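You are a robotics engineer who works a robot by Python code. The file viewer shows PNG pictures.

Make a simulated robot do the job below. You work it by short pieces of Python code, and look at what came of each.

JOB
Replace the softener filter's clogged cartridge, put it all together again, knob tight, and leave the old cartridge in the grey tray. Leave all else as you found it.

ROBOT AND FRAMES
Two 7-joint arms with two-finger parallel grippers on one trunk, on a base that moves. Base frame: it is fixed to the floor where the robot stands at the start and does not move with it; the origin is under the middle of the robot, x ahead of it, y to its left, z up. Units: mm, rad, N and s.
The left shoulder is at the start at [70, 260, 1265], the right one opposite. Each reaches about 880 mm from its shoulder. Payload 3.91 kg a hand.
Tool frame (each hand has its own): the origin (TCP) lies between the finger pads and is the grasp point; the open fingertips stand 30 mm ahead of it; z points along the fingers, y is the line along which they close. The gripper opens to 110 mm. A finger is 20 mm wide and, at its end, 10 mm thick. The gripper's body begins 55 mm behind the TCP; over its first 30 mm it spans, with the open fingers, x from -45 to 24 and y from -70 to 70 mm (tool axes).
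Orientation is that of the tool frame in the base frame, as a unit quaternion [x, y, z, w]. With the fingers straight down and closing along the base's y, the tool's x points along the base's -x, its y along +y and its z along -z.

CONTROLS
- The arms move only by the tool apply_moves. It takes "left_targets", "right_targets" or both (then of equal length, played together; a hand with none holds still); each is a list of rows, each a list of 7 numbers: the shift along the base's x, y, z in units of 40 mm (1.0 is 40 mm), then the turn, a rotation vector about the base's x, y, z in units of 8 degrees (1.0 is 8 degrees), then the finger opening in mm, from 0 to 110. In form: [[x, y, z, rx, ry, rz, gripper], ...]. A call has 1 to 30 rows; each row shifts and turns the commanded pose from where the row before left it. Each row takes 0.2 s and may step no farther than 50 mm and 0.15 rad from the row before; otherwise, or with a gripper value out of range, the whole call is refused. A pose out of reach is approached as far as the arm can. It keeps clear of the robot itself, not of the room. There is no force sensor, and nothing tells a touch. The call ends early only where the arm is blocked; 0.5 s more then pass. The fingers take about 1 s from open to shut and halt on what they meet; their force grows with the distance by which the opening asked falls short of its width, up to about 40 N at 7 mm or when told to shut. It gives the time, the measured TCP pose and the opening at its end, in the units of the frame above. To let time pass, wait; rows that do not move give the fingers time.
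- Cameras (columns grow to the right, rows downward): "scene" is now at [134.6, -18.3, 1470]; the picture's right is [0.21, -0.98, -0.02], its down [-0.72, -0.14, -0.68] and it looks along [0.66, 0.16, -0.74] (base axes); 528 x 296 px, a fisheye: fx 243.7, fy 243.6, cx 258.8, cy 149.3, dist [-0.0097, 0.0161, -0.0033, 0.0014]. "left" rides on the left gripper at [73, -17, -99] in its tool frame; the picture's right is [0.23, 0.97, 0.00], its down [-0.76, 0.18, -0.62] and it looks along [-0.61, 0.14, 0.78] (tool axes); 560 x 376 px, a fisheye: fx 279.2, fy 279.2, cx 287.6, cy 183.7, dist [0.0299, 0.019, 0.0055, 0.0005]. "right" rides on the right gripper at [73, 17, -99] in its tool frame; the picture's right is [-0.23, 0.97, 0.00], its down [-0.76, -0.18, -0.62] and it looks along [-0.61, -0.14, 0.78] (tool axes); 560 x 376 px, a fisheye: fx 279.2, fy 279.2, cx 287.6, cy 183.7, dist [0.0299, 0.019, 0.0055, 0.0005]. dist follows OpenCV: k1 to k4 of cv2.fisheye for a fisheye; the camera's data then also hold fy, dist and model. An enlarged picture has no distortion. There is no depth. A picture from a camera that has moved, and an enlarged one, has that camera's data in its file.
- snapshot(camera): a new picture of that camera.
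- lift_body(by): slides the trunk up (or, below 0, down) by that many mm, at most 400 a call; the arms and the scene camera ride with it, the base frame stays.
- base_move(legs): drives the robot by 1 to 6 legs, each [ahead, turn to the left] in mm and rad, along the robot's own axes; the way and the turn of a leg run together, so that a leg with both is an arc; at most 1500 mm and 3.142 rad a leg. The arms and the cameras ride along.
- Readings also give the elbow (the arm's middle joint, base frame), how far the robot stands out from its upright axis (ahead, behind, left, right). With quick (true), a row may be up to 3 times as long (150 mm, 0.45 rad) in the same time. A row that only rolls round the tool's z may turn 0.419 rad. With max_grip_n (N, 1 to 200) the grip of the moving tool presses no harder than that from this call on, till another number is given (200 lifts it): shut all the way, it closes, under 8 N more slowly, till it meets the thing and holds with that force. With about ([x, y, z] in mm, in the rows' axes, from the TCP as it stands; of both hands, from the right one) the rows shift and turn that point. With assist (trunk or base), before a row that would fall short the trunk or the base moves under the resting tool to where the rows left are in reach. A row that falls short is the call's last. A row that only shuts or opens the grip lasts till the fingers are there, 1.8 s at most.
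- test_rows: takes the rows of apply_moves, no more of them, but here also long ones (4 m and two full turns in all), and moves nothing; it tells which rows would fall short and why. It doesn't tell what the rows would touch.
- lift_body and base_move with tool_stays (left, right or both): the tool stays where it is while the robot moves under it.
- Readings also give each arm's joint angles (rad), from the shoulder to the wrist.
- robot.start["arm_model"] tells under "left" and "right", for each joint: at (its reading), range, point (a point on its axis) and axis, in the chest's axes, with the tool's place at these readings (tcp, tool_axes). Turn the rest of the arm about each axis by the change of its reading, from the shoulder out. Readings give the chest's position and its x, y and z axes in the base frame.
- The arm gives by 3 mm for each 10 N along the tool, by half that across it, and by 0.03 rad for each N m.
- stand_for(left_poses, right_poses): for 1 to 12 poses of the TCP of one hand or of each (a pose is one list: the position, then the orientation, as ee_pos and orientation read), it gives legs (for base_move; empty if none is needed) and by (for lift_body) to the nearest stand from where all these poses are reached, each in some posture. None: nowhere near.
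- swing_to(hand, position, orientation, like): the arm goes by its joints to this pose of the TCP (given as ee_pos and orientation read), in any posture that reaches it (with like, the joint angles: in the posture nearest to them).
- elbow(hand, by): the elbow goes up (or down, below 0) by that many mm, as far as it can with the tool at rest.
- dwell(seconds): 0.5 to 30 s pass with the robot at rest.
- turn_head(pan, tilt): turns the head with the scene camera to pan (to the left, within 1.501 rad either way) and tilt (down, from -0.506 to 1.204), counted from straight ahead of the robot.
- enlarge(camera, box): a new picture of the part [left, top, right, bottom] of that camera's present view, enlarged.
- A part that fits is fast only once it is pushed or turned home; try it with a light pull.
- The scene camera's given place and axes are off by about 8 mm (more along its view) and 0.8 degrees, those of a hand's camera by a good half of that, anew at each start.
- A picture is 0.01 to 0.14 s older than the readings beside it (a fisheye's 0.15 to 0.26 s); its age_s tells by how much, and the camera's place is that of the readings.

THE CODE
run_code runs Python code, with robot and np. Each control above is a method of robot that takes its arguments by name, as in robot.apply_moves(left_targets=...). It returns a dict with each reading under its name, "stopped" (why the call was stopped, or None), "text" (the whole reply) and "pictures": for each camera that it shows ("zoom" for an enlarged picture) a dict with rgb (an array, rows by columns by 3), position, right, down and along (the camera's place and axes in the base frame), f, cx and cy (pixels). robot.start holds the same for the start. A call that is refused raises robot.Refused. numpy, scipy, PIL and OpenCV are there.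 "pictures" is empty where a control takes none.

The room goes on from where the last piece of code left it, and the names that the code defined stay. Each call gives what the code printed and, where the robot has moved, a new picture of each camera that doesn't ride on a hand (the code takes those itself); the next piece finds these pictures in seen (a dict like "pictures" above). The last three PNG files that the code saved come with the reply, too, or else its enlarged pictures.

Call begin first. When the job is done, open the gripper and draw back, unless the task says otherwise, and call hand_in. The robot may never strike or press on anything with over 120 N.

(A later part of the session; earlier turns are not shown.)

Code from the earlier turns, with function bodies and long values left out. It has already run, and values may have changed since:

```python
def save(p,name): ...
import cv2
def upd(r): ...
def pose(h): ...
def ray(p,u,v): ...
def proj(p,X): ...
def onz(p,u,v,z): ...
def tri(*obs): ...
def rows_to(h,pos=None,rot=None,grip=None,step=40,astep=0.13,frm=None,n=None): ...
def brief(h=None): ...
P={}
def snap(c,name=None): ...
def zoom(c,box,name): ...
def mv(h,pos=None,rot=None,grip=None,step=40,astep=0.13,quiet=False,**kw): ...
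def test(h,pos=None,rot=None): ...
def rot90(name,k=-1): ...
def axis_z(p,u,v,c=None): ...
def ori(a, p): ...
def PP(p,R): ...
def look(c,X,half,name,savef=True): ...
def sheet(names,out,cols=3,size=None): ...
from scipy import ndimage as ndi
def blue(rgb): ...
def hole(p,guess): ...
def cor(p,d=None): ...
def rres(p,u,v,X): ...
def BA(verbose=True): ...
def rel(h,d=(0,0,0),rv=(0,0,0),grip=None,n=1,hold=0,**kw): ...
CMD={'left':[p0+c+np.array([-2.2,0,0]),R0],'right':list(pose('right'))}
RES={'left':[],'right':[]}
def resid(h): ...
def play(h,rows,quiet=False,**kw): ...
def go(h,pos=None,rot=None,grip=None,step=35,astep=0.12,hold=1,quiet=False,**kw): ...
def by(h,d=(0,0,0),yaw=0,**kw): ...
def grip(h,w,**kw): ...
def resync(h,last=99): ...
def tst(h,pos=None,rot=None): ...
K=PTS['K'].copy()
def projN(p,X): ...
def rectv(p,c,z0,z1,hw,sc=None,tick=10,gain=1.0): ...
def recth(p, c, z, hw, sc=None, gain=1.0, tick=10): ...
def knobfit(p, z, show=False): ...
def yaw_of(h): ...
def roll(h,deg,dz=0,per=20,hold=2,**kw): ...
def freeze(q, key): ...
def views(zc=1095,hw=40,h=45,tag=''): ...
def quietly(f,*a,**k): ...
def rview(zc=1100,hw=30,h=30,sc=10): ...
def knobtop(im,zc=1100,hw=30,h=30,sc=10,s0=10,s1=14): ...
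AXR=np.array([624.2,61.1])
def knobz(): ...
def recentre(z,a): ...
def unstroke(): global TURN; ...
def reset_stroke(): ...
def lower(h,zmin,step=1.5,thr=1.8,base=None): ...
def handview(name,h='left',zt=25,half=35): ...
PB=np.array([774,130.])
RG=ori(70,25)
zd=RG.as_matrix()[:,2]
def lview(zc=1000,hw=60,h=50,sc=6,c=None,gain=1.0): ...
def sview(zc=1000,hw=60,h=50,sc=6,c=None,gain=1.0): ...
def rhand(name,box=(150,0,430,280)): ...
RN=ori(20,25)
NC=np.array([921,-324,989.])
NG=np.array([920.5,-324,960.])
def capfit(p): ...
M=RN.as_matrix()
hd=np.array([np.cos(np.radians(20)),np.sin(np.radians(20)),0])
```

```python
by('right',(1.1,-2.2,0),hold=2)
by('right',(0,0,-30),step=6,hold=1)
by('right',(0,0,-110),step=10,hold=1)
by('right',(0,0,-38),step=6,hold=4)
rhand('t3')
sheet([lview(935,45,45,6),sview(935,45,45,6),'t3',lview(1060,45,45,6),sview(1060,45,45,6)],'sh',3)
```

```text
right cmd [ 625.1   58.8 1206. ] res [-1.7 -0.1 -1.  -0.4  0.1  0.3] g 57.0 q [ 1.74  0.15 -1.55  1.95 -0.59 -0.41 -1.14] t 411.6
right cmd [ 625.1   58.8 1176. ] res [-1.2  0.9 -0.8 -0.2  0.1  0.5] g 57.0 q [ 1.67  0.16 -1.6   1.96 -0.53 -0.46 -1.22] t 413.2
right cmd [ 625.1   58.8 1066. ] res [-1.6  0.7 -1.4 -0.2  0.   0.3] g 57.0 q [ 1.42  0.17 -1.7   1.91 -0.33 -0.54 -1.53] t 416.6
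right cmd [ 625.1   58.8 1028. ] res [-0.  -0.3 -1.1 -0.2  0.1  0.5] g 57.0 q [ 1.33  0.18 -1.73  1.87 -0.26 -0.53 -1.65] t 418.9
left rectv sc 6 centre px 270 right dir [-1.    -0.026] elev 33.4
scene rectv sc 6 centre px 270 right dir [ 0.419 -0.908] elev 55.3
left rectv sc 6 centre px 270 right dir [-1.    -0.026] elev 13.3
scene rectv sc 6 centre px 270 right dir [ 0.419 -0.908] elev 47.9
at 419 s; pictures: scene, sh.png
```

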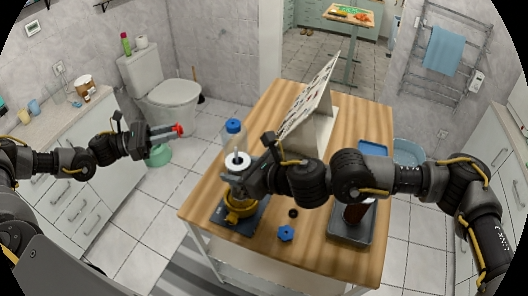

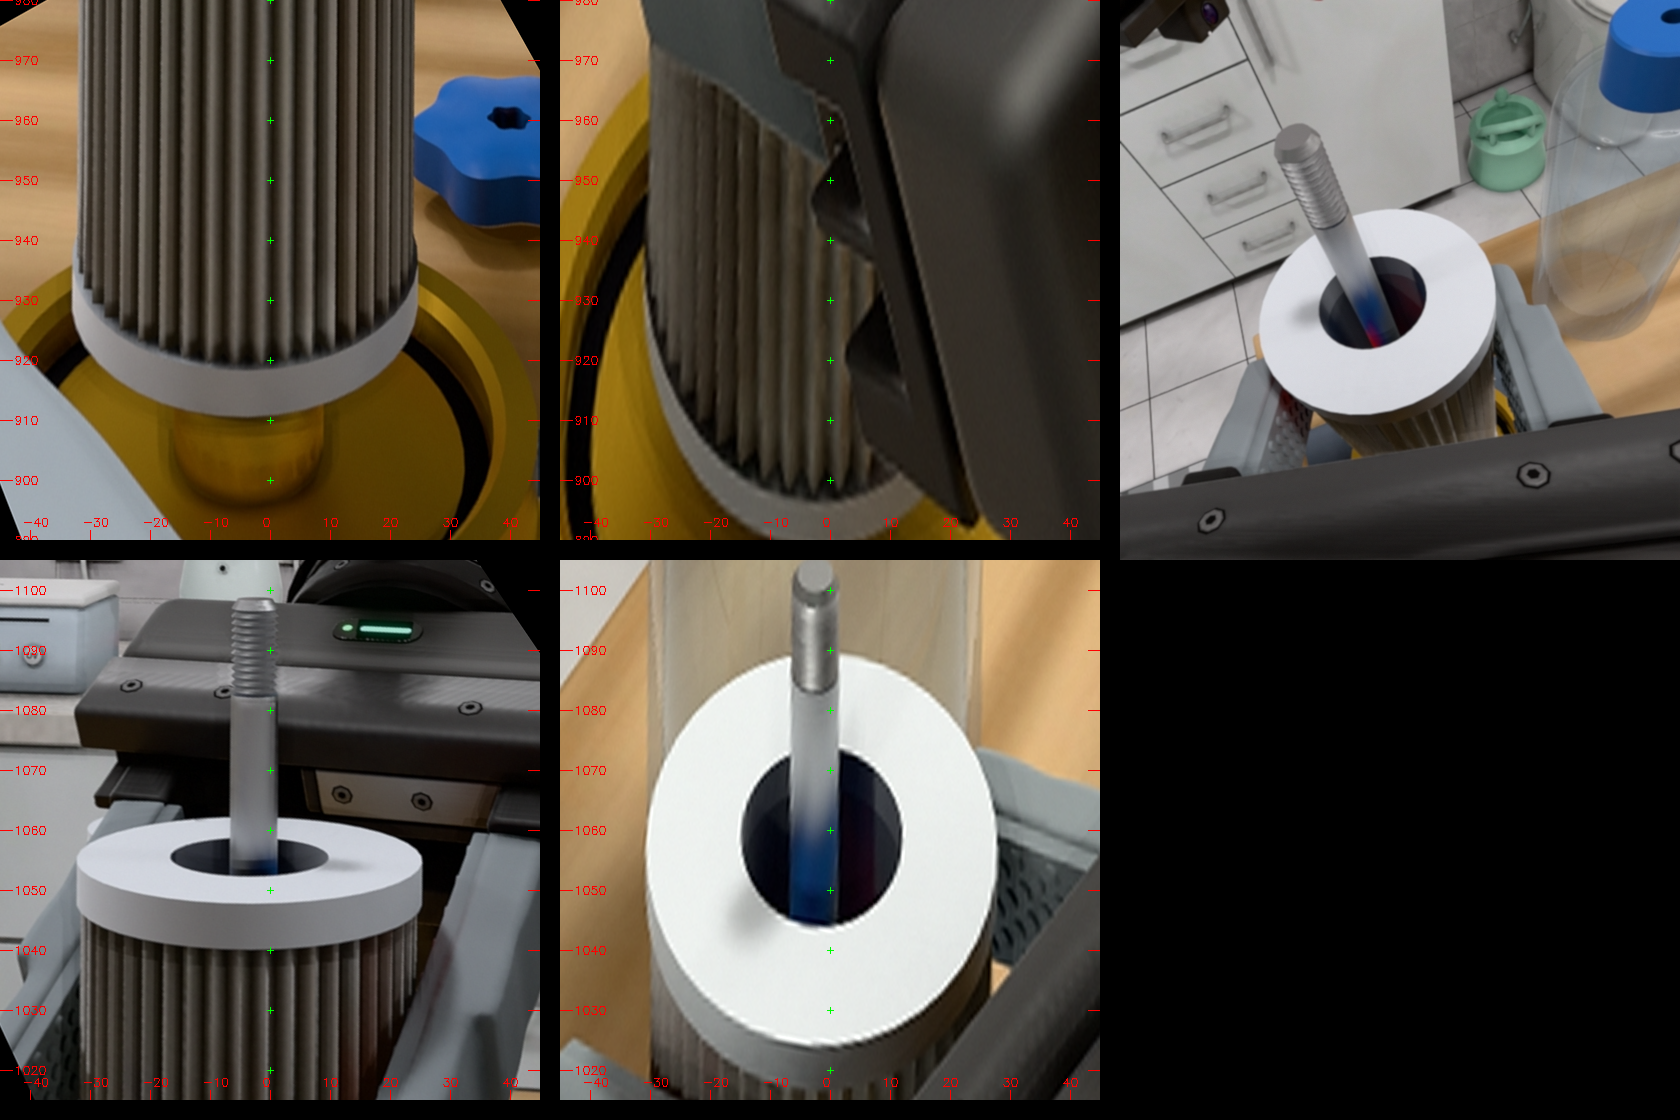

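```python
by('right',(-0.7,0.95,0),hold=2)
by('right',(0,0,-6),step=3,hold=2)
lg=lower('right',998,step=2,thr=1.8)
rhand('t3');print(capfit(P['t3']))
sheet([lview(920,50,45,6),lview(1030,50,40,6),sview(1030,50,40,6)],'sh',3)
```

```text
right cmd [ 624.4    59.75 1028.  ] res [ 1.4 -0.2  0.3 -0.2  0.   0.3] g 57.0 q [ 1.33  0.18 -1.73  1.87 -0.26 -0.53 -1.65] t 419.6
right cmd [ 624.4    59.75 1022.  ] res [-0.  -0.9 -1.6 -0.1  0.1  0.3] g 57.0 q [ 1.32  0.18 -1.73  1.86 -0.24 -0.53 -1.67] t 420.5
1020.0:-0.1 1018.0:0.4 1016.0:0.5 1014.0:1.5 1012.0:0.2 1010.0:-0.3 1008.0:0.4 1006.0:-1.0 1004.0:-0.4 1002.0:-0.1 1000.0:3.1 998.0:5.0 | reading z 1002.2
code62:9: RuntimeWarning: Mean of empty slice.
  y,x=np.nonzero(h); y2,x2=np.nonzero(f); return np.round([x.mean(),y.mean(),np.sqrt(len(x)/np.pi),x2.mean(),y2.mean(),np.sqrt(len(x2)/np.pi)],1)
numpy/_core/_methods.py:144: RuntimeWarning: invalid value encountered in scalar divide
  ret = ret.dtype.type(ret / rcount)
[  nan   nan   0.  263.7 317.   92.8]
left rectv sc 6 centre px 300 right dir [-1.    -0.026] elev 35.4
left rectv sc 6 centre px 300 right dir [-1.    -0.026] elev 18.7
scene rectv sc 6 centre px 300 right dir [ 0.419 -0.908] elev 49.9
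at 429 s; pictures: scene, sh.png
```

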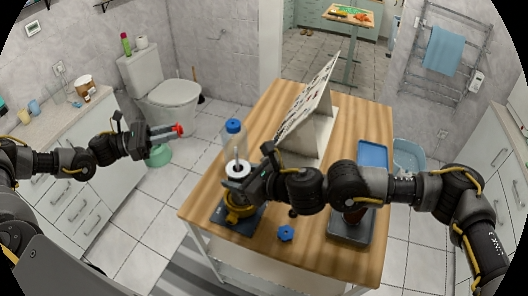

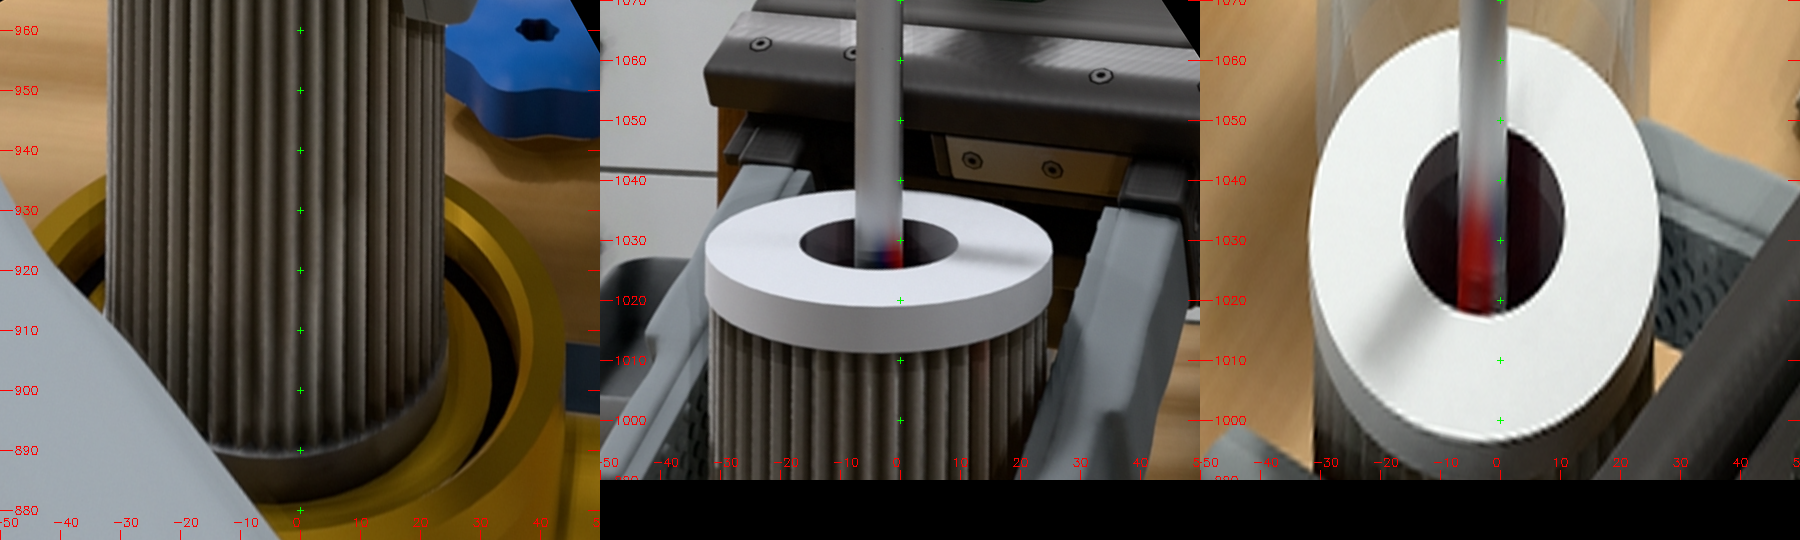

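```python
by('right',(0,0,2.5),hold=2)
grip('right',100)
by('right',-zd*40,step=10,hold=1,quiet=True)
by('right',-zd*60,step=20,hold=1,quiet=True)
tst('right',[600,-150,1125],ori(80,-5))
go('right',[600,-140,1110],ori(78,5),hold=1)
s_=look('scene',[640,-330,1020],230,'t2')
go('left',[610,255,1110],ori(-85,8),quiet=True)
go('left',[610,230,1175],ori(-90,75),quiet=True)
RES['left']=[]
go('left',[*AXR,1180],ori(-96,90),hold=2)
```

```text
right cmd [ 624.4    59.75 1000.5 ] res [-1.3 -1.7  1.8  0.  -0.   0.2] g 57.0 q [ 1.27  0.18 -1.75  1.83 -0.2  -0.52 -1.73] t 429.9
right cmd [ 624.4    59.75 1000.5 ] res [-1.6 -0.8 -1.1  0.1 -0.1  0.2] g 99.6 q [ 1.27  0.18 -1.75  1.83 -0.19 -0.52 -1.74] t 430.9
every row is in reach
right cmd [ 600. -140. 1110.] res [-1.   4.9  0.4 -0.3 -0.3  0.1] g 99.6 q [ 1.27  0.8  -1.68  2.21  0.04 -0.07 -1.94] t 435.3
left cmd [ 624.2   61.1 1180. ] res [ 1.4  2.1  1.6  0.2 -0.  -0.2] g 22.9 q [ 2.26  0.43 -1.98  1.97 -1.2   0.53 -1.72] t 442.5
at 443 s; pictures: scene, t2.png
```

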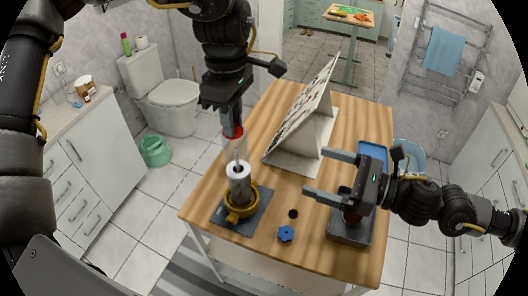

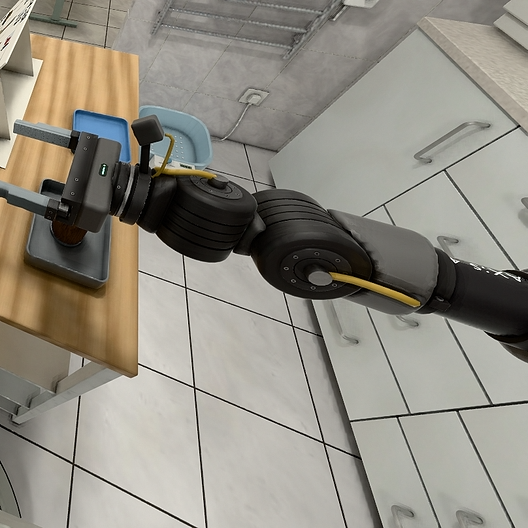

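```python
OBSPOS=[600,-150,1112];OBSROT=ori(80,-10)
go('right',OBSPOS,OBSROT,hold=4);OKEY='o4'
for z in(1170,1162,1156): go('left',[*AXR,z],hold=2,step=6)
resync('left')
go('left',[*AXR,1149],hold=4,step=4)
def rv(zc=1100,hw=30,h=28,sc=10,gain=1.0):
    q=freeze(look('right',[K[0],K[1],zc],max(hw,h)*1.2,'t',False),OKEY); return rectv(q,K,zc-h,zc+h,hw,sc,gain=gain)
handview('t3')
sheet([rv(1108),sview(1100,30,35,8),'t3'],'sh',3)
```

```text
right cmd [ 600. -150. 1112.] res [-1.2  2.7  0.4 -0.4 -0.   0.1] g 99.6 q [ 1.09  0.82 -1.64  2.13  0.26  0.18 -2.06] t 444.0
left cmd [ 624.2   61.1 1170. ] res [ 0.1  1.   2.1  0.2 -0.  -0.2] g 22.9 q [ 2.24  0.43 -1.99  1.98 -1.19  0.51 -1.71] t 444.9
left cmd [ 624.2   61.1 1162. ] res [ 0.4  1.   1.9  0.1  0.1 -0.2] g 22.9 q [ 2.22  0.42 -1.99  1.98 -1.19  0.49 -1.71] t 445.8
left cmd [ 624.2   61.1 1156. ] res [ 0.   1.2  0.3  0.2 -0.  -0.2] g 22.9 q [ 2.21  0.42 -1.99  1.99 -1.18  0.48 -1.7 ] t 446.5
resync left [ 0.47  1.33  1.47  0.14  0.01 -0.16] [0.55 0.45 0.7  0.03 0.04 0.  ] 4
left cmd [ 624.2   61.1 1149. ] res [ 0.4 -0.3 -0.8  0.  -0.  -0. ] g 22.9 q [ 2.19  0.42 -2.    2.   -1.18  0.45 -1.69] t 448.0
right rectv sc 10 centre px 300 right dir [ 0.995 -0.098] elev 11.2
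scene rectv sc 8 centre px 240 right dir [ 0.419 -0.908] elev 45.0
at 448 s; pictures: scene, sh.png
```

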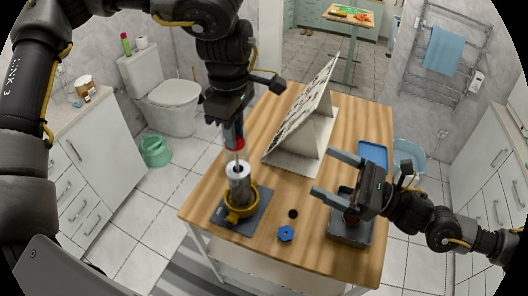

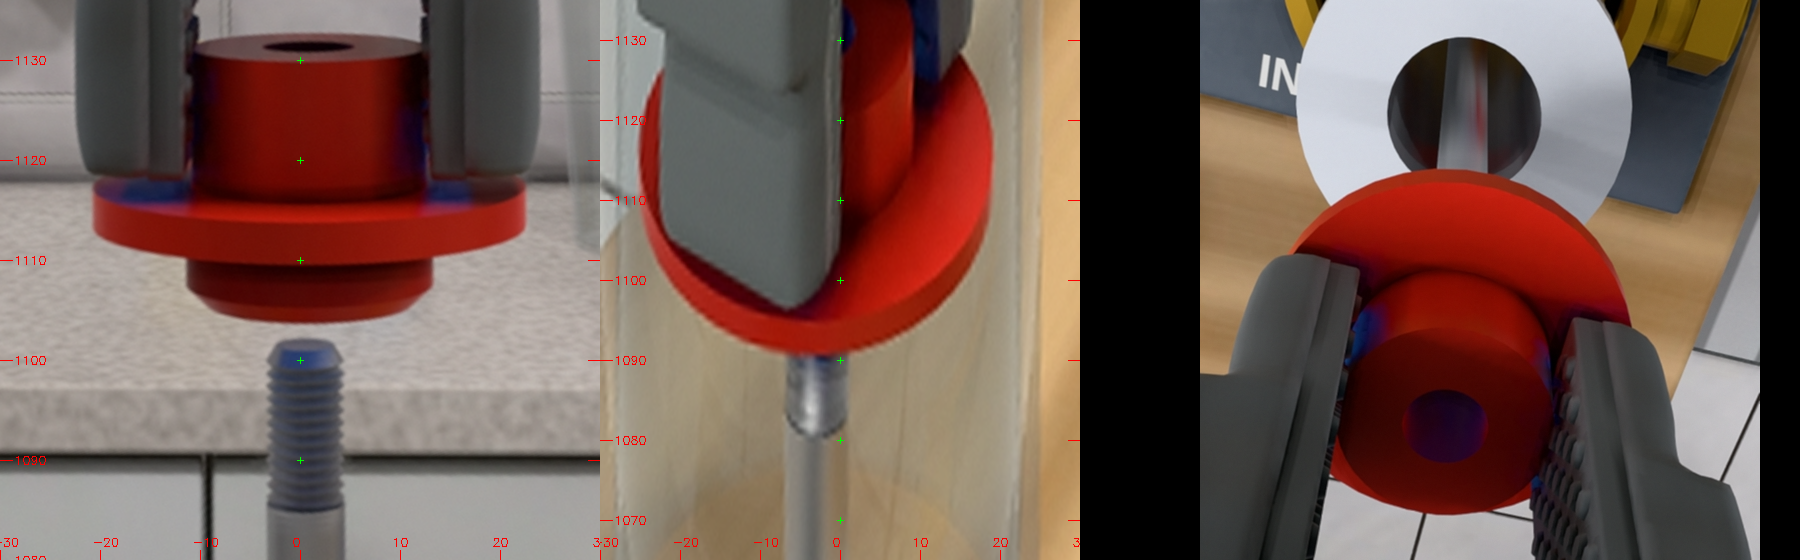

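```python
by('left',(-0.4,-0.3,0),hold=2)
lg=lower('left',1136,step=1.5,thr=1.8,base=0)
i0=rv(1100)
if lg[-1][1]<1.8:
    go('left',[*CMD['left'][0][:2],1082],step=4,hold=3)
sheet([i0,rv(1050,35,35,8),sview(1045,35,35,8)],'sh',3)
```

```text
left cmd [ 623.8   60.8 1149. ] res [ 0.3 -1.7 -1.   0.  -0.  -0. ] g 22.9 q [ 2.19  0.42 -1.99  2.   -1.17  0.45 -1.69] t 448.8
1147.5:-1.2 1146.0:-1.3 1144.5:-0.1 1143.0:-0.4 1141.5:-0.5 1140.0:1.0 1138.5:-0.4 1137.0:-0.9 1135.5:-0.4 | reading z 1135.1
right rectv sc 10 centre px 300 right dir [ 0.995 -0.098] elev 12.5
left cmd [ 623.8   60.8 1082. ] res [-0.1 -0.9  0.6  0.  -0.   0.2] g 22.9 q [ 2.07  0.4  -2.05  2.03 -1.11  0.29 -1.65] t 459.2
right rectv sc 8 centre px 280 right dir [ 0.995 -0.098] elev 20.6
scene rectv sc 8 centre px 280 right dir [ 0.419 -0.908] elev 48.9
at 459 s; pictures: scene, sh.png
```

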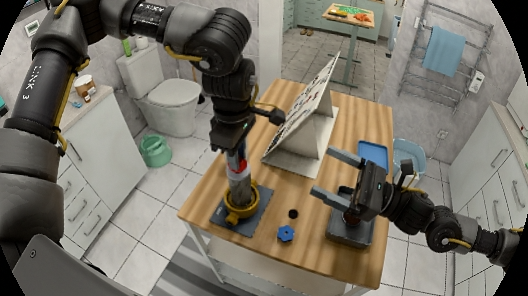

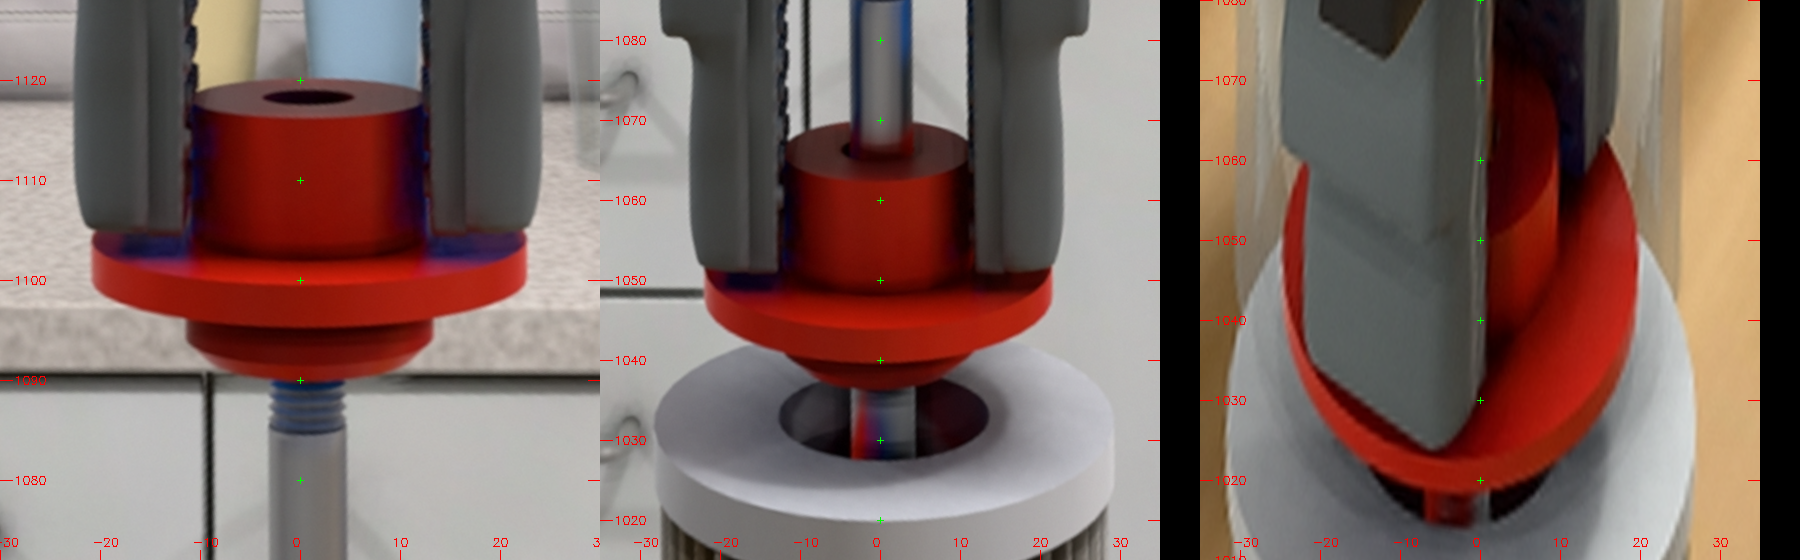

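```python
by('left',(0.3,0.3,-4),step=2,hold=2)
lg=lower('left',1062,step=1.5,thr=2.0,base=0)
i0=rv(1045,35,30,8)
by('left',(0,0,2),hold=2,quiet=True)
grip('left',50)
by('left',(0,0,90),step=12,hold=3)
sheet([i0,rv(1045,35,30,8),sview(1040,35,35,8)],'sh',3)
```

```text
left cmd [ 624.1   61.1 1078. ] res [ 0.1 -2.  -0.4  0.1  0.1  0.2] g 22.9 q [ 2.06  0.4  -2.05  2.03 -1.11  0.29 -1.66] t 460.3
1076.5:-0.1 1075.0:1.4 1073.5:0.2 1072.0:0.7 1070.5:1.8 1069.0:0.6 1067.5:1.0 1066.0:0.9 1064.5:2.4 1063.0:3.8 | reading z 1066.8
right rectv sc 8 centre px 280 right dir [ 0.995 -0.098] elev 21.4
left cmd [ 624.1   61.1 1065. ] res [ 0.4 -2.6  0.4 -0.   0.2  0.2] g 49.7 q [ 2.03  0.4  -2.06  2.02 -1.1   0.26 -1.66] t 469.1
left cmd [ 624.1   61.1 1155. ] res [ 0.5 -3.  -1.7 -0.   0.2  0.2] g 49.7 q [ 2.21  0.42 -2.    1.99 -1.17  0.47 -1.69] t 471.3
right rectv sc 8 centre px 280 right dir [ 0.995 -0.098] elev 21.4
scene rectv sc 8 centre px 280 right dir [ 0.419 -0.908] elev 49.2
at 471 s; pictures: scene, sh.png
```

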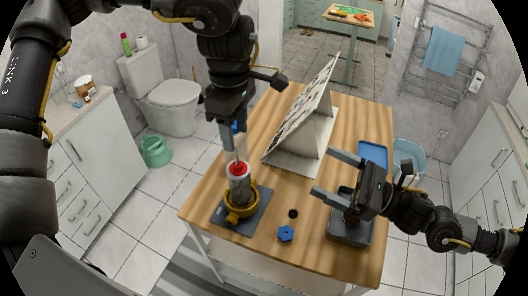

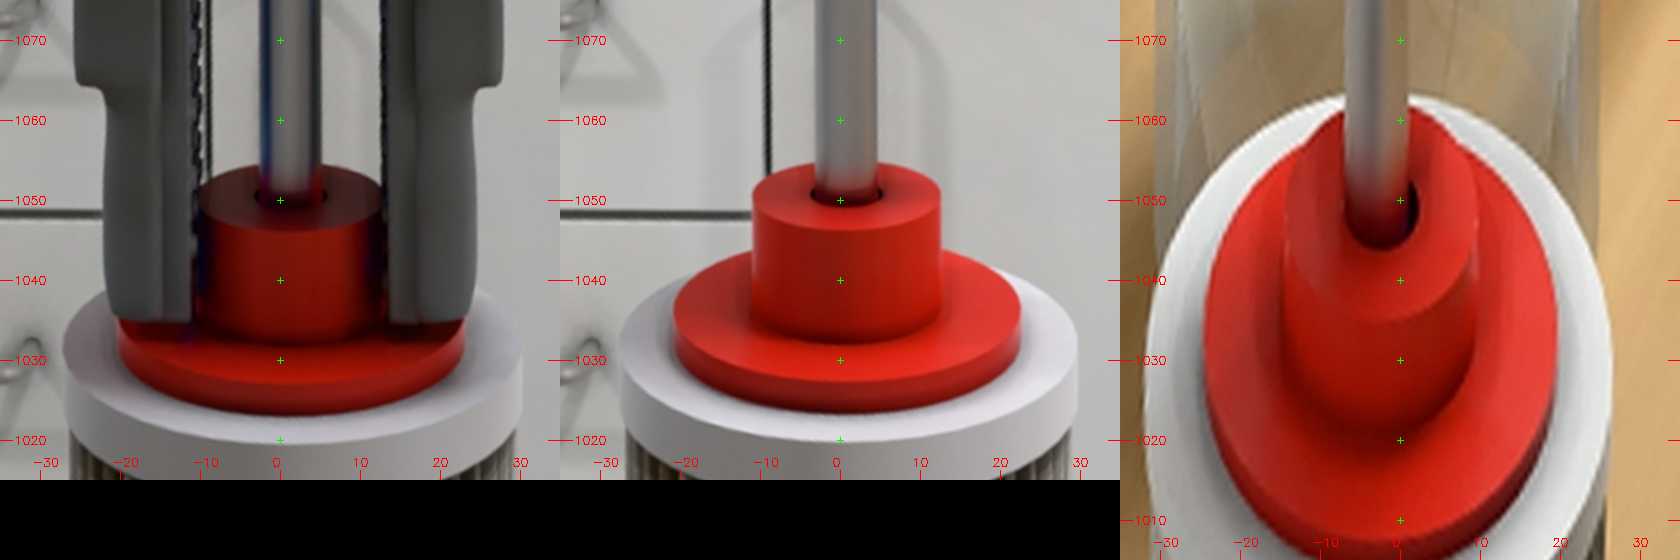

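```python
grip('left',70,quiet=True)
go('left',[*AXR,1175],quiet=True)
RES['left']=[]
go('left',[*PB,1170],ori(-96,90),hold=2)
for z in(1130,1105,1087): go('left',[*PB,z],hold=3,step=12)
handview('t3')
resync('left')
go('left',[PB[0]+0.5,PB[1]-0.3,1060],hold=1,step=10)
go('left',[PB[0]+0.5,PB[1]-0.3,1043],hold=4,step=6)
handview('t4')
sheet(['bowl_up','t3','bowl_held2','t4'],'sh',2)
```

```text
left cmd [ 774.  130. 1170.] res [-0.3 -0.1  1.6  0.1  0.2 -0. ] g 69.7 q [ 2.15  0.29 -2.28  1.28 -1.22  0.7  -2.33] t 475.5
left cmd [ 774.  130. 1130.] res [-0.1 -1.   0.3  0.1  0.2 -0. ] g 69.7 q [ 2.09  0.31 -2.26  1.31 -1.17  0.62 -2.28] t 477.0
left cmd [ 774.  130. 1105.] res [ 0.2  0.2  0.1  0.1  0.2 -0. ] g 69.7 q [ 2.04  0.32 -2.26  1.33 -1.14  0.57 -2.26] t 478.5
left cmd [ 774.  130. 1087.] res [ 1.2  0.6  1.1  0.1  0.2 -0. ] g 69.7 q [ 2.01  0.32 -2.25  1.34 -1.12  0.54 -2.25] t 479.6
resync left [ 0.25 -0.08  0.77  0.09  0.24 -0.  ] [0.58 0.59 0.61 0.   0.   0.  ] 4
left cmd [ 774.5  129.7 1060. ] res [-0.5  1.  -2.2  0.1 -0.1 -0. ] g 69.7 q [ 1.94  0.34 -2.21  1.34 -1.13  0.47 -2.25] t 480.7
left cmd [ 774.5  129.7 1043. ] res [ 1.6  0.2 -0.8 -0.   0.   0. ] g 69.7 q [ 1.91  0.34 -2.22  1.33 -1.11  0.45 -2.25] t 482.1
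at 482 s; pictures: scene, sh.png
```

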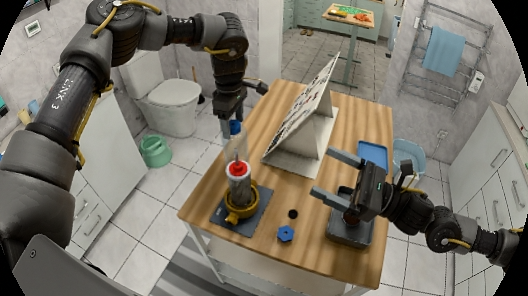

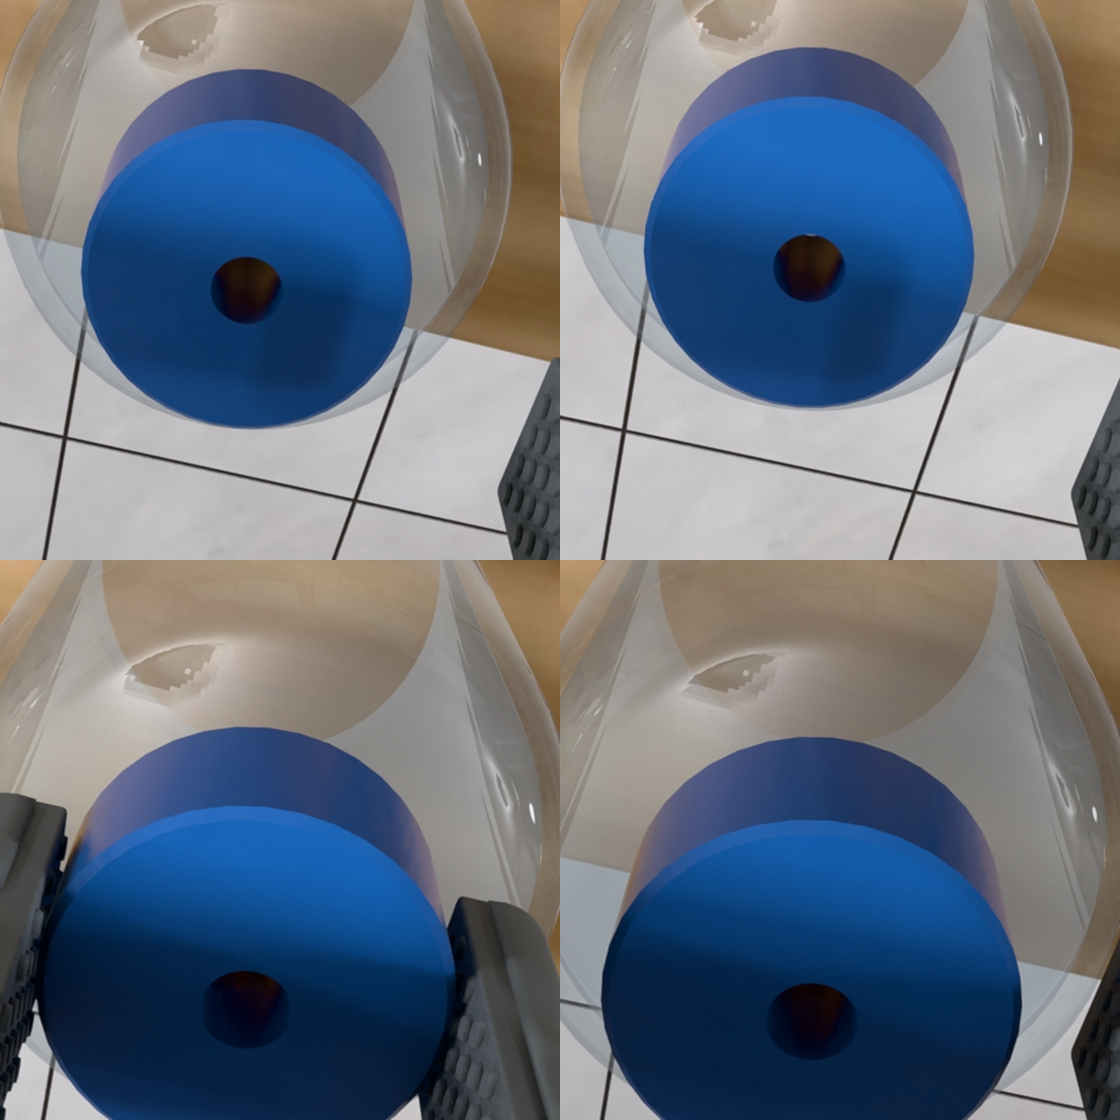

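```python
by('left',(-0.5,0,2.0),hold=4)
handview('t3')
grip('left',0,max_grip_n=200)
handview('t4')
by('left',(0,0,20),step=6,quiet=True)
go('left',[768,136,1130],step=15,quiet=True)
go('left',[640,180,1140],step=20,quiet=True)
go('left',[640,180,1305],step=25,quiet=True)
RES['left']=[]
go('left',[628,90,1305],step=20,hold=2)
go('left',[*AXR,1305],step=12,hold=2)
go('left',[*AXR,1295],step=6,hold=4)
handview('t5')
sheet(['bowl_held2','t4','t5'],'sh2',3)
sheet([rv(1110,48,35,6.2),sview(1100,48,45,6.2)],'sh',2)
```

```text
left cmd [ 774.   129.7 1045. ] res [ 0.7 -0.2 -0.8 -0.   0.   0. ] g 69.7 q [ 1.92  0.34 -2.21  1.33 -1.11  0.45 -2.24] t 483.6
left cmd [ 774.   129.7 1045. ] res [ 0.8 -0.3 -0.9 -0.1 -0.1  0. ] g 43.5 q [ 1.92  0.34 -2.21  1.33 -1.11  0.45 -2.24] t 484.8
left cmd [ 628.   90. 1305.] res [-2.5 -2.2 -2.  -0.1  0.1  0. ] g 43.5 q [ 2.56  0.39 -2.14  1.79 -1.24  0.86 -1.96] t 494.2
left cmd [ 624.2   61.1 1305. ] res [ 0.6 -2.  -2.3 -0.1  0.1  0. ] g 43.5 q [ 2.54  0.34 -2.09  1.77 -1.24  0.87 -1.9 ] t 495.2
left cmd [ 624.2   61.1 1295. ] res [-0.7  0.4 -3.1 -0.1  0.1  0. ] g 43.5 q [ 2.52  0.35 -2.08  1.79 -1.22  0.84 -1.88] t 496.7
right rectv sc 6.2 centre px 297.6 right dir [ 0.995 -0.098] elev 10.8
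scene rectv sc 6.2 centre px 297.6 right dir [ 0.419 -0.908] elev 45.0
at 497 s; pictures: scene, sh2.png, sh.png
```

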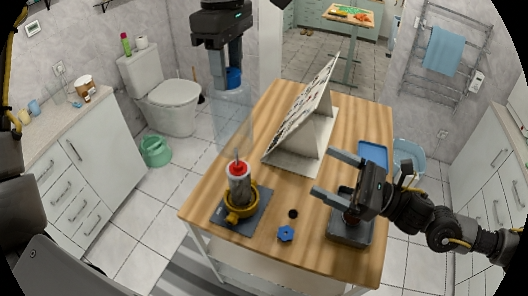

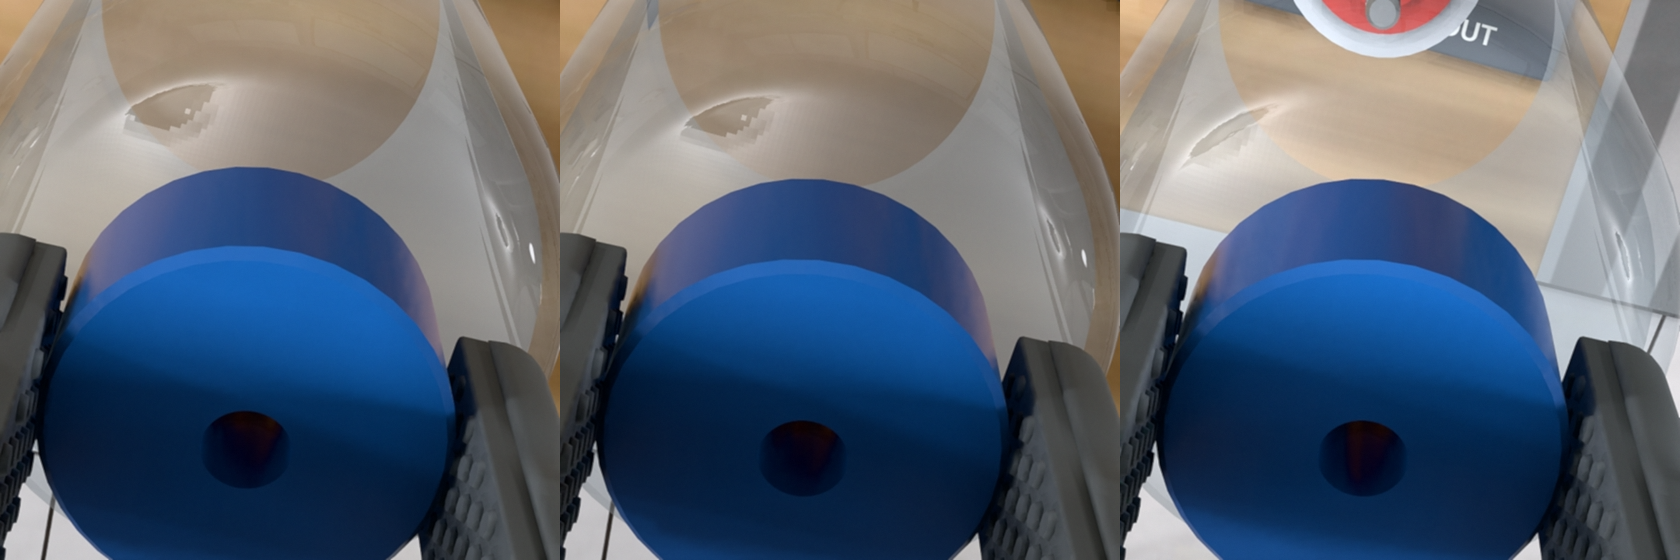

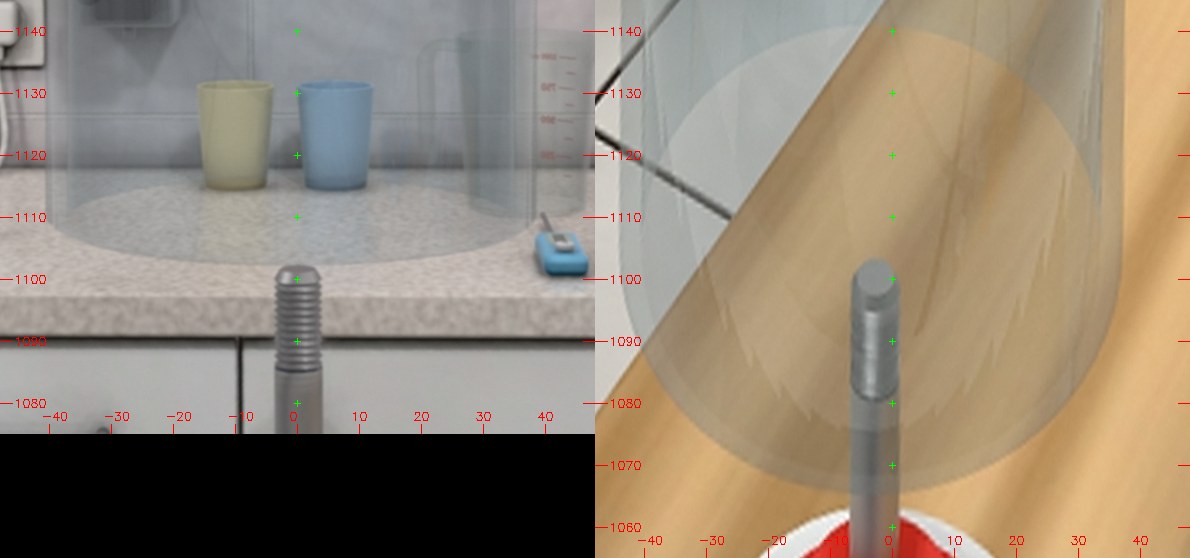

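```python
go('left',[624.8,61.1,1235],step=10,hold=2)
i0=rv(1040,48,35,6.2)
go('left',[624.8,61.1,1205],step=6,hold=2)
RES['left']=[]
for z in(1185,1168,1155,1148):go('left',[624.8,61.1,z],step=7,hold=3)
sheet([i0,rv(1112,45,35,7),sview(1095,45,40,7),rv(975,48,40,6.2),sview(950,50,50,6)],'sh',3)
```

```text
left cmd [ 624.8   61.1 1235. ] res [-0.4 -0.4 -2.4 -0.1  0.1  0. ] g 43.5 q [ 2.41  0.39 -2.06  1.91 -1.16  0.69 -1.76] t 498.5
right rectv sc 6.2 centre px 297.6 right dir [ 0.995 -0.098] elev 22.2
left cmd [ 624.8   61.1 1205. ] res [ 0.4 -1.9 -1.5 -0.1  0.1  0. ] g 43.5 q [ 2.36  0.39 -2.08  1.95 -1.12  0.62 -1.72] t 500.0
left cmd [ 624.8   61.1 1185. ] res [ 1.  -1.6 -2.1 -0.1  0.1  0. ] g 43.5 q [ 2.32  0.39 -2.08  1.97 -1.1   0.57 -1.71] t 501.6
left cmd [ 624.8   61.1 1168. ] res [ 1.3 -1.8 -1.8 -0.1  0.1  0. ] g 43.5 q [ 2.29  0.39 -2.08  1.98 -1.09  0.52 -1.69] t 502.9
left cmd [ 624.8   61.1 1155. ] res [-0.5 -0.7 -2.9 -0.1  0.1  0. ] g 43.5 q [ 2.26  0.4  -2.09  2.   -1.08  0.49 -1.68] t 504.0
left cmd [ 624.8   61.1 1148. ] res [-0.5  0.4 -2.8 -0.1  0.1  0. ] g 43.5 q [ 2.25  0.4  -2.09  2.   -1.07  0.47 -1.68] t 505.3
right rectv sc 7 centre px 315 right dir [ 0.995 -0.098] elev 10.5
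scene rectv sc 7 centre px 315 right dir [ 0.419 -0.908] elev 45.4
right rectv sc 6.2 centre px 297.6 right dir [ 0.995 -0.098] elev 31.3
scene rectv sc 6 centre px 300 right dir [ 0.419 -0.908] elev 54.5
at 505 s; pictures: scene, sh.png
```

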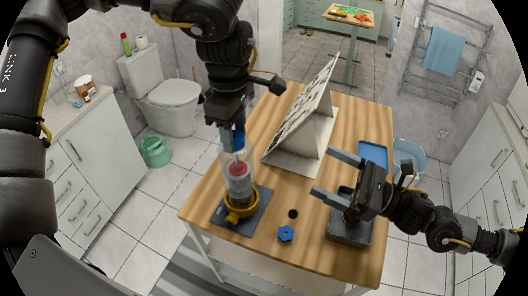

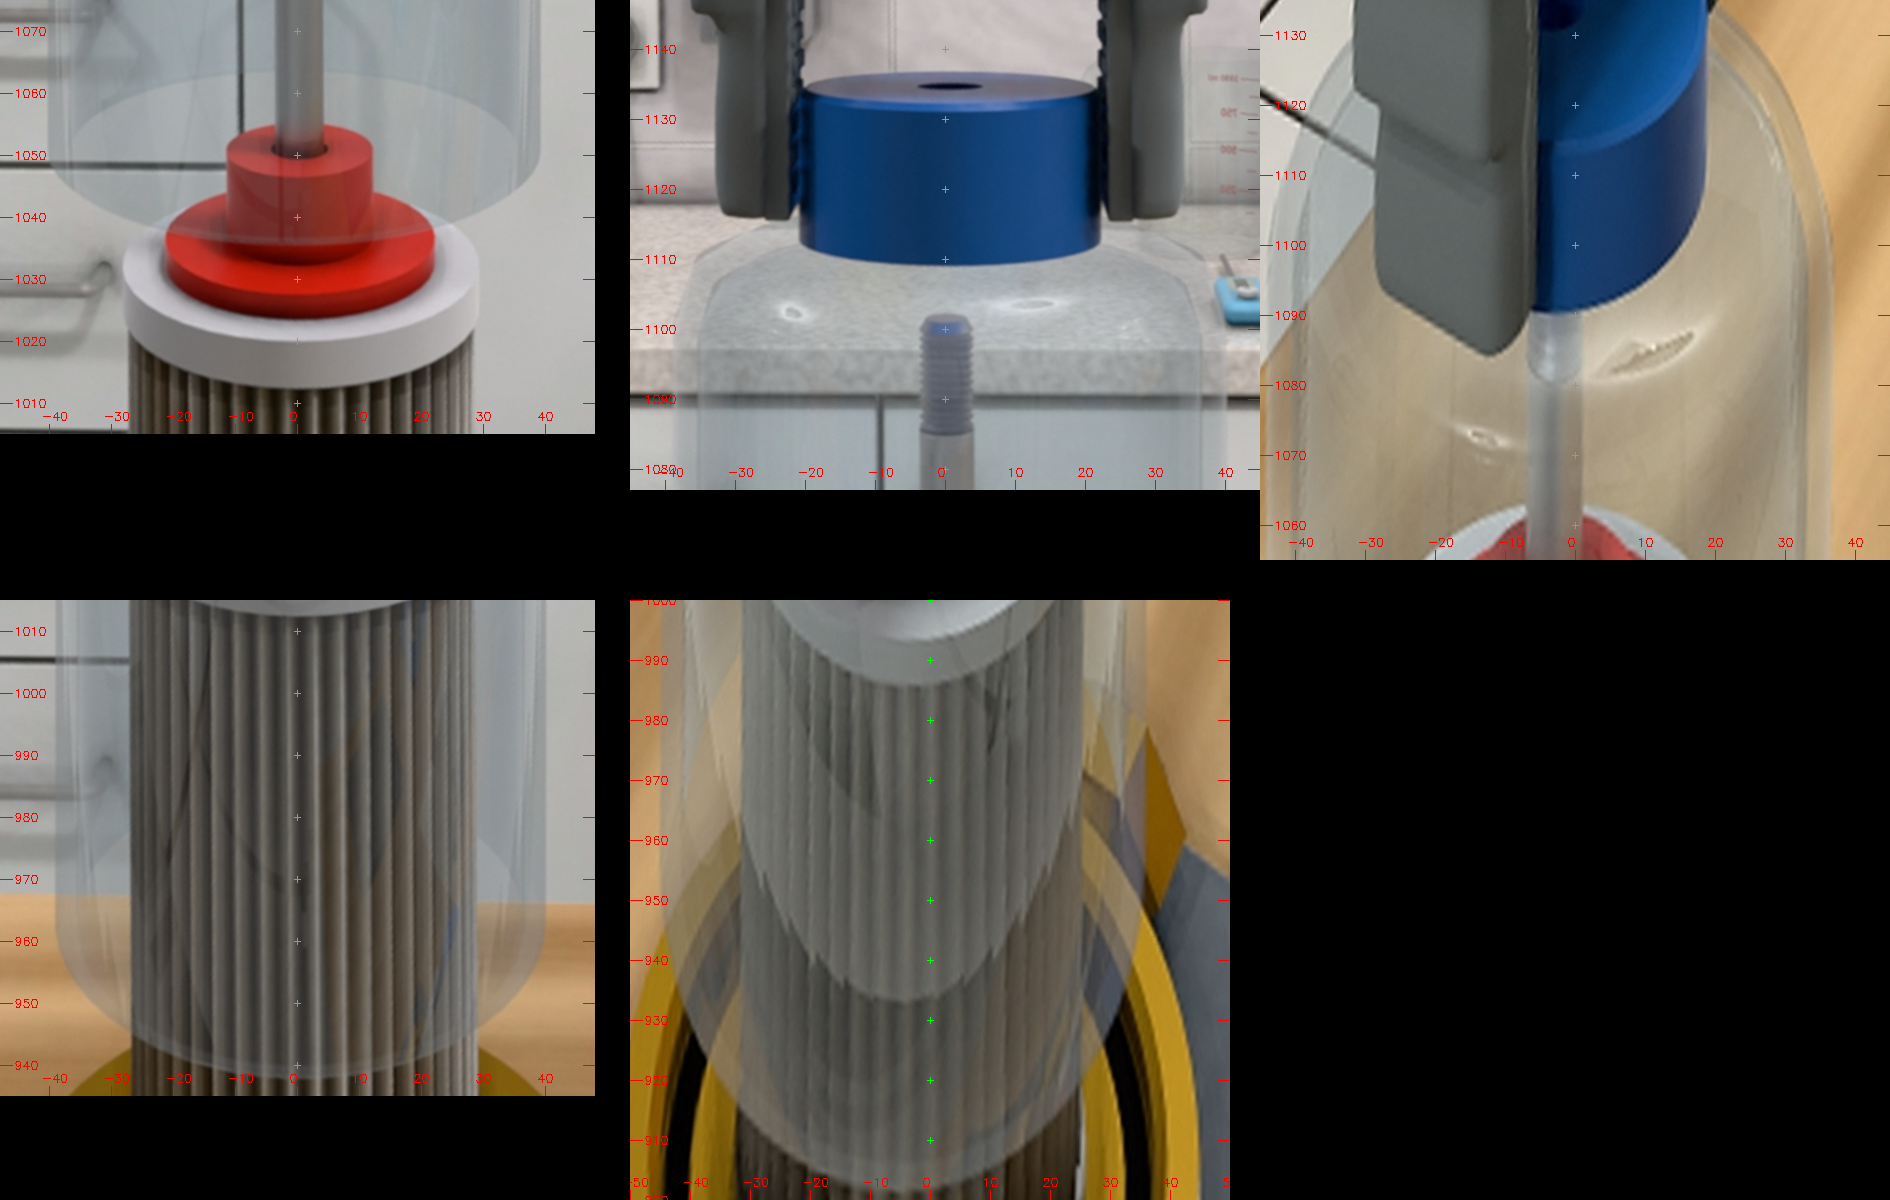

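```python
by('left',(-0.6,-0.3,0),hold=2)
lg=lower('left',1127,step=1.6,thr=2.0,base=-2.3)
i0=rv(1100,45,35,7)
if lg[-1][1]<2.0:
    go('left',[*CMD['left'][0][:2],1104],step=3,hold=3)
sheet([i0,rv(1080,45,35,7),sview(915,55,50,5.5)],'sh',3)
```

```text
left cmd [ 624.2   60.8 1148. ] res [-1.4 -0.6 -3.5 -0.1  0.1  0. ] g 43.5 q [ 2.25  0.4  -2.09  2.01 -1.07  0.47 -1.67] t 506.0
1146.4:0.3 1144.8:0.7 1143.2:-0.6 1141.6:1.2 1140.0:-0.7 1138.4:0.6 1136.8:0.1 1135.2:0.4 1133.6:0.5 1132.0:-0.4 1130.4:0.7 1128.8:0.4 1127.2:-0.1 1125.6:-0.4 | reading z 1122.9
right rectv sc 7 centre px 315 right dir [ 0.995 -0.098] elev 12.5
left cmd [ 624.2   60.8 1104. ] res [ 1.2 -1.  -2.3 -0.1  0.1  0. ] g 43.5 q [ 2.17  0.39 -2.13  2.03 -1.03  0.36 -1.65] t 518.2
right rectv sc 7 centre px 315 right dir [ 0.995 -0.098] elev 15.8
scene rectv sc 5.5 centre px 302.5 right dir [ 0.419 -0.908] elev 56.3
at 518 s; pictures: scene, sh.png
```

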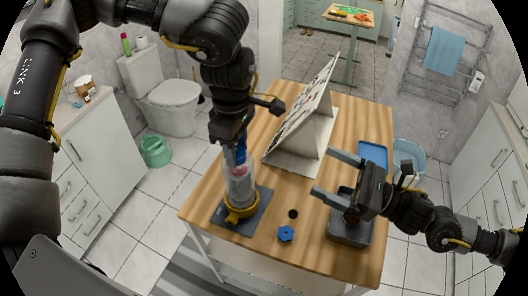

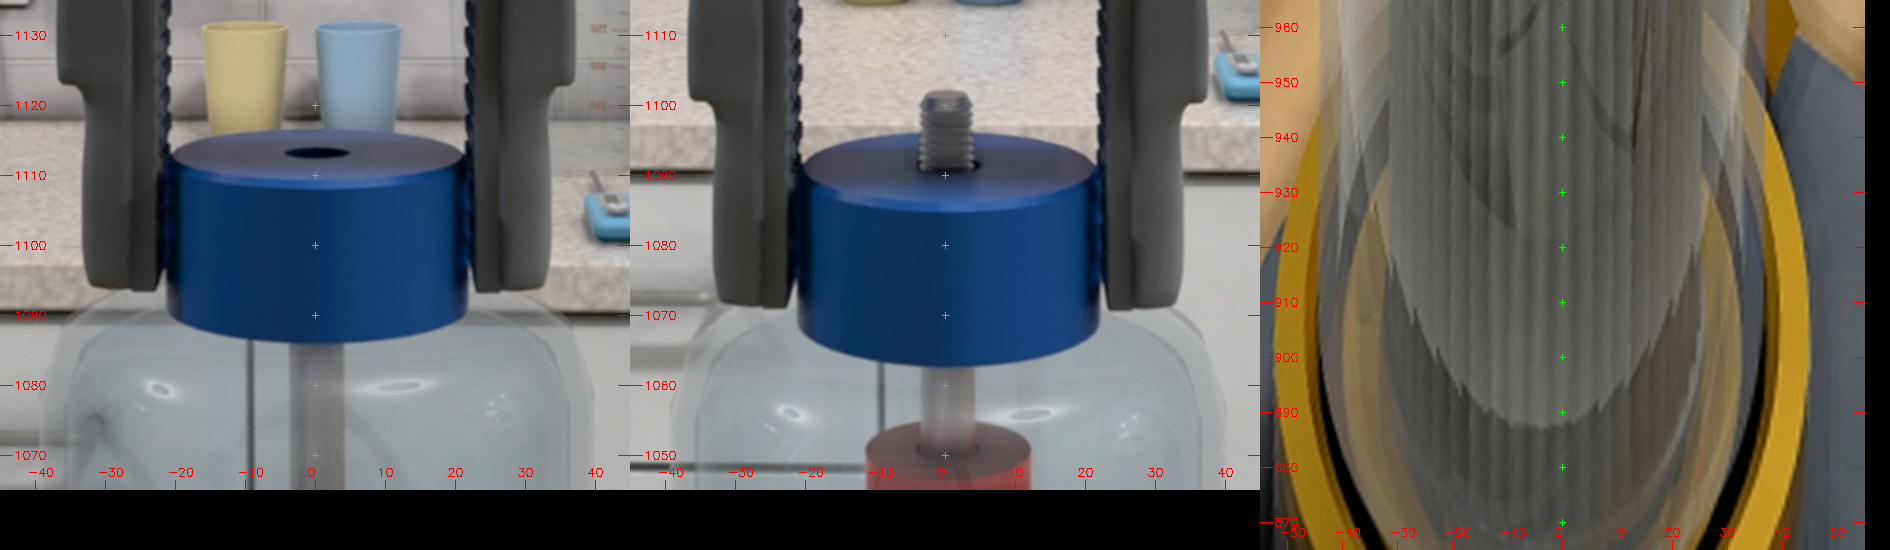

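```python
lg=lower('left',1087,step=1.5,thr=2.0,base=-2.2)
i0=rv(1075,45,35,7)
sheet([i0,sview(915,55,50,5.5)],'sh',3)
```

```text
1102.5:-0.3 1101.0:1.0 1099.5:0.4 1098.0:1.5 1096.5:1.1 1095.0:-0.3 1093.5:0.4 1092.0:-0.8 1090.5:0.4 1089.0:1.9 1087.5:4.8 | reading z 1090.1
right rectv sc 7 centre px 315 right dir [ 0.995 -0.098] elev 16.7
scene rectv sc 5.5 centre px 302.5 right dir [ 0.419 -0.908] elev 56.3
at 527 s; pictures: scene, sh.png
```

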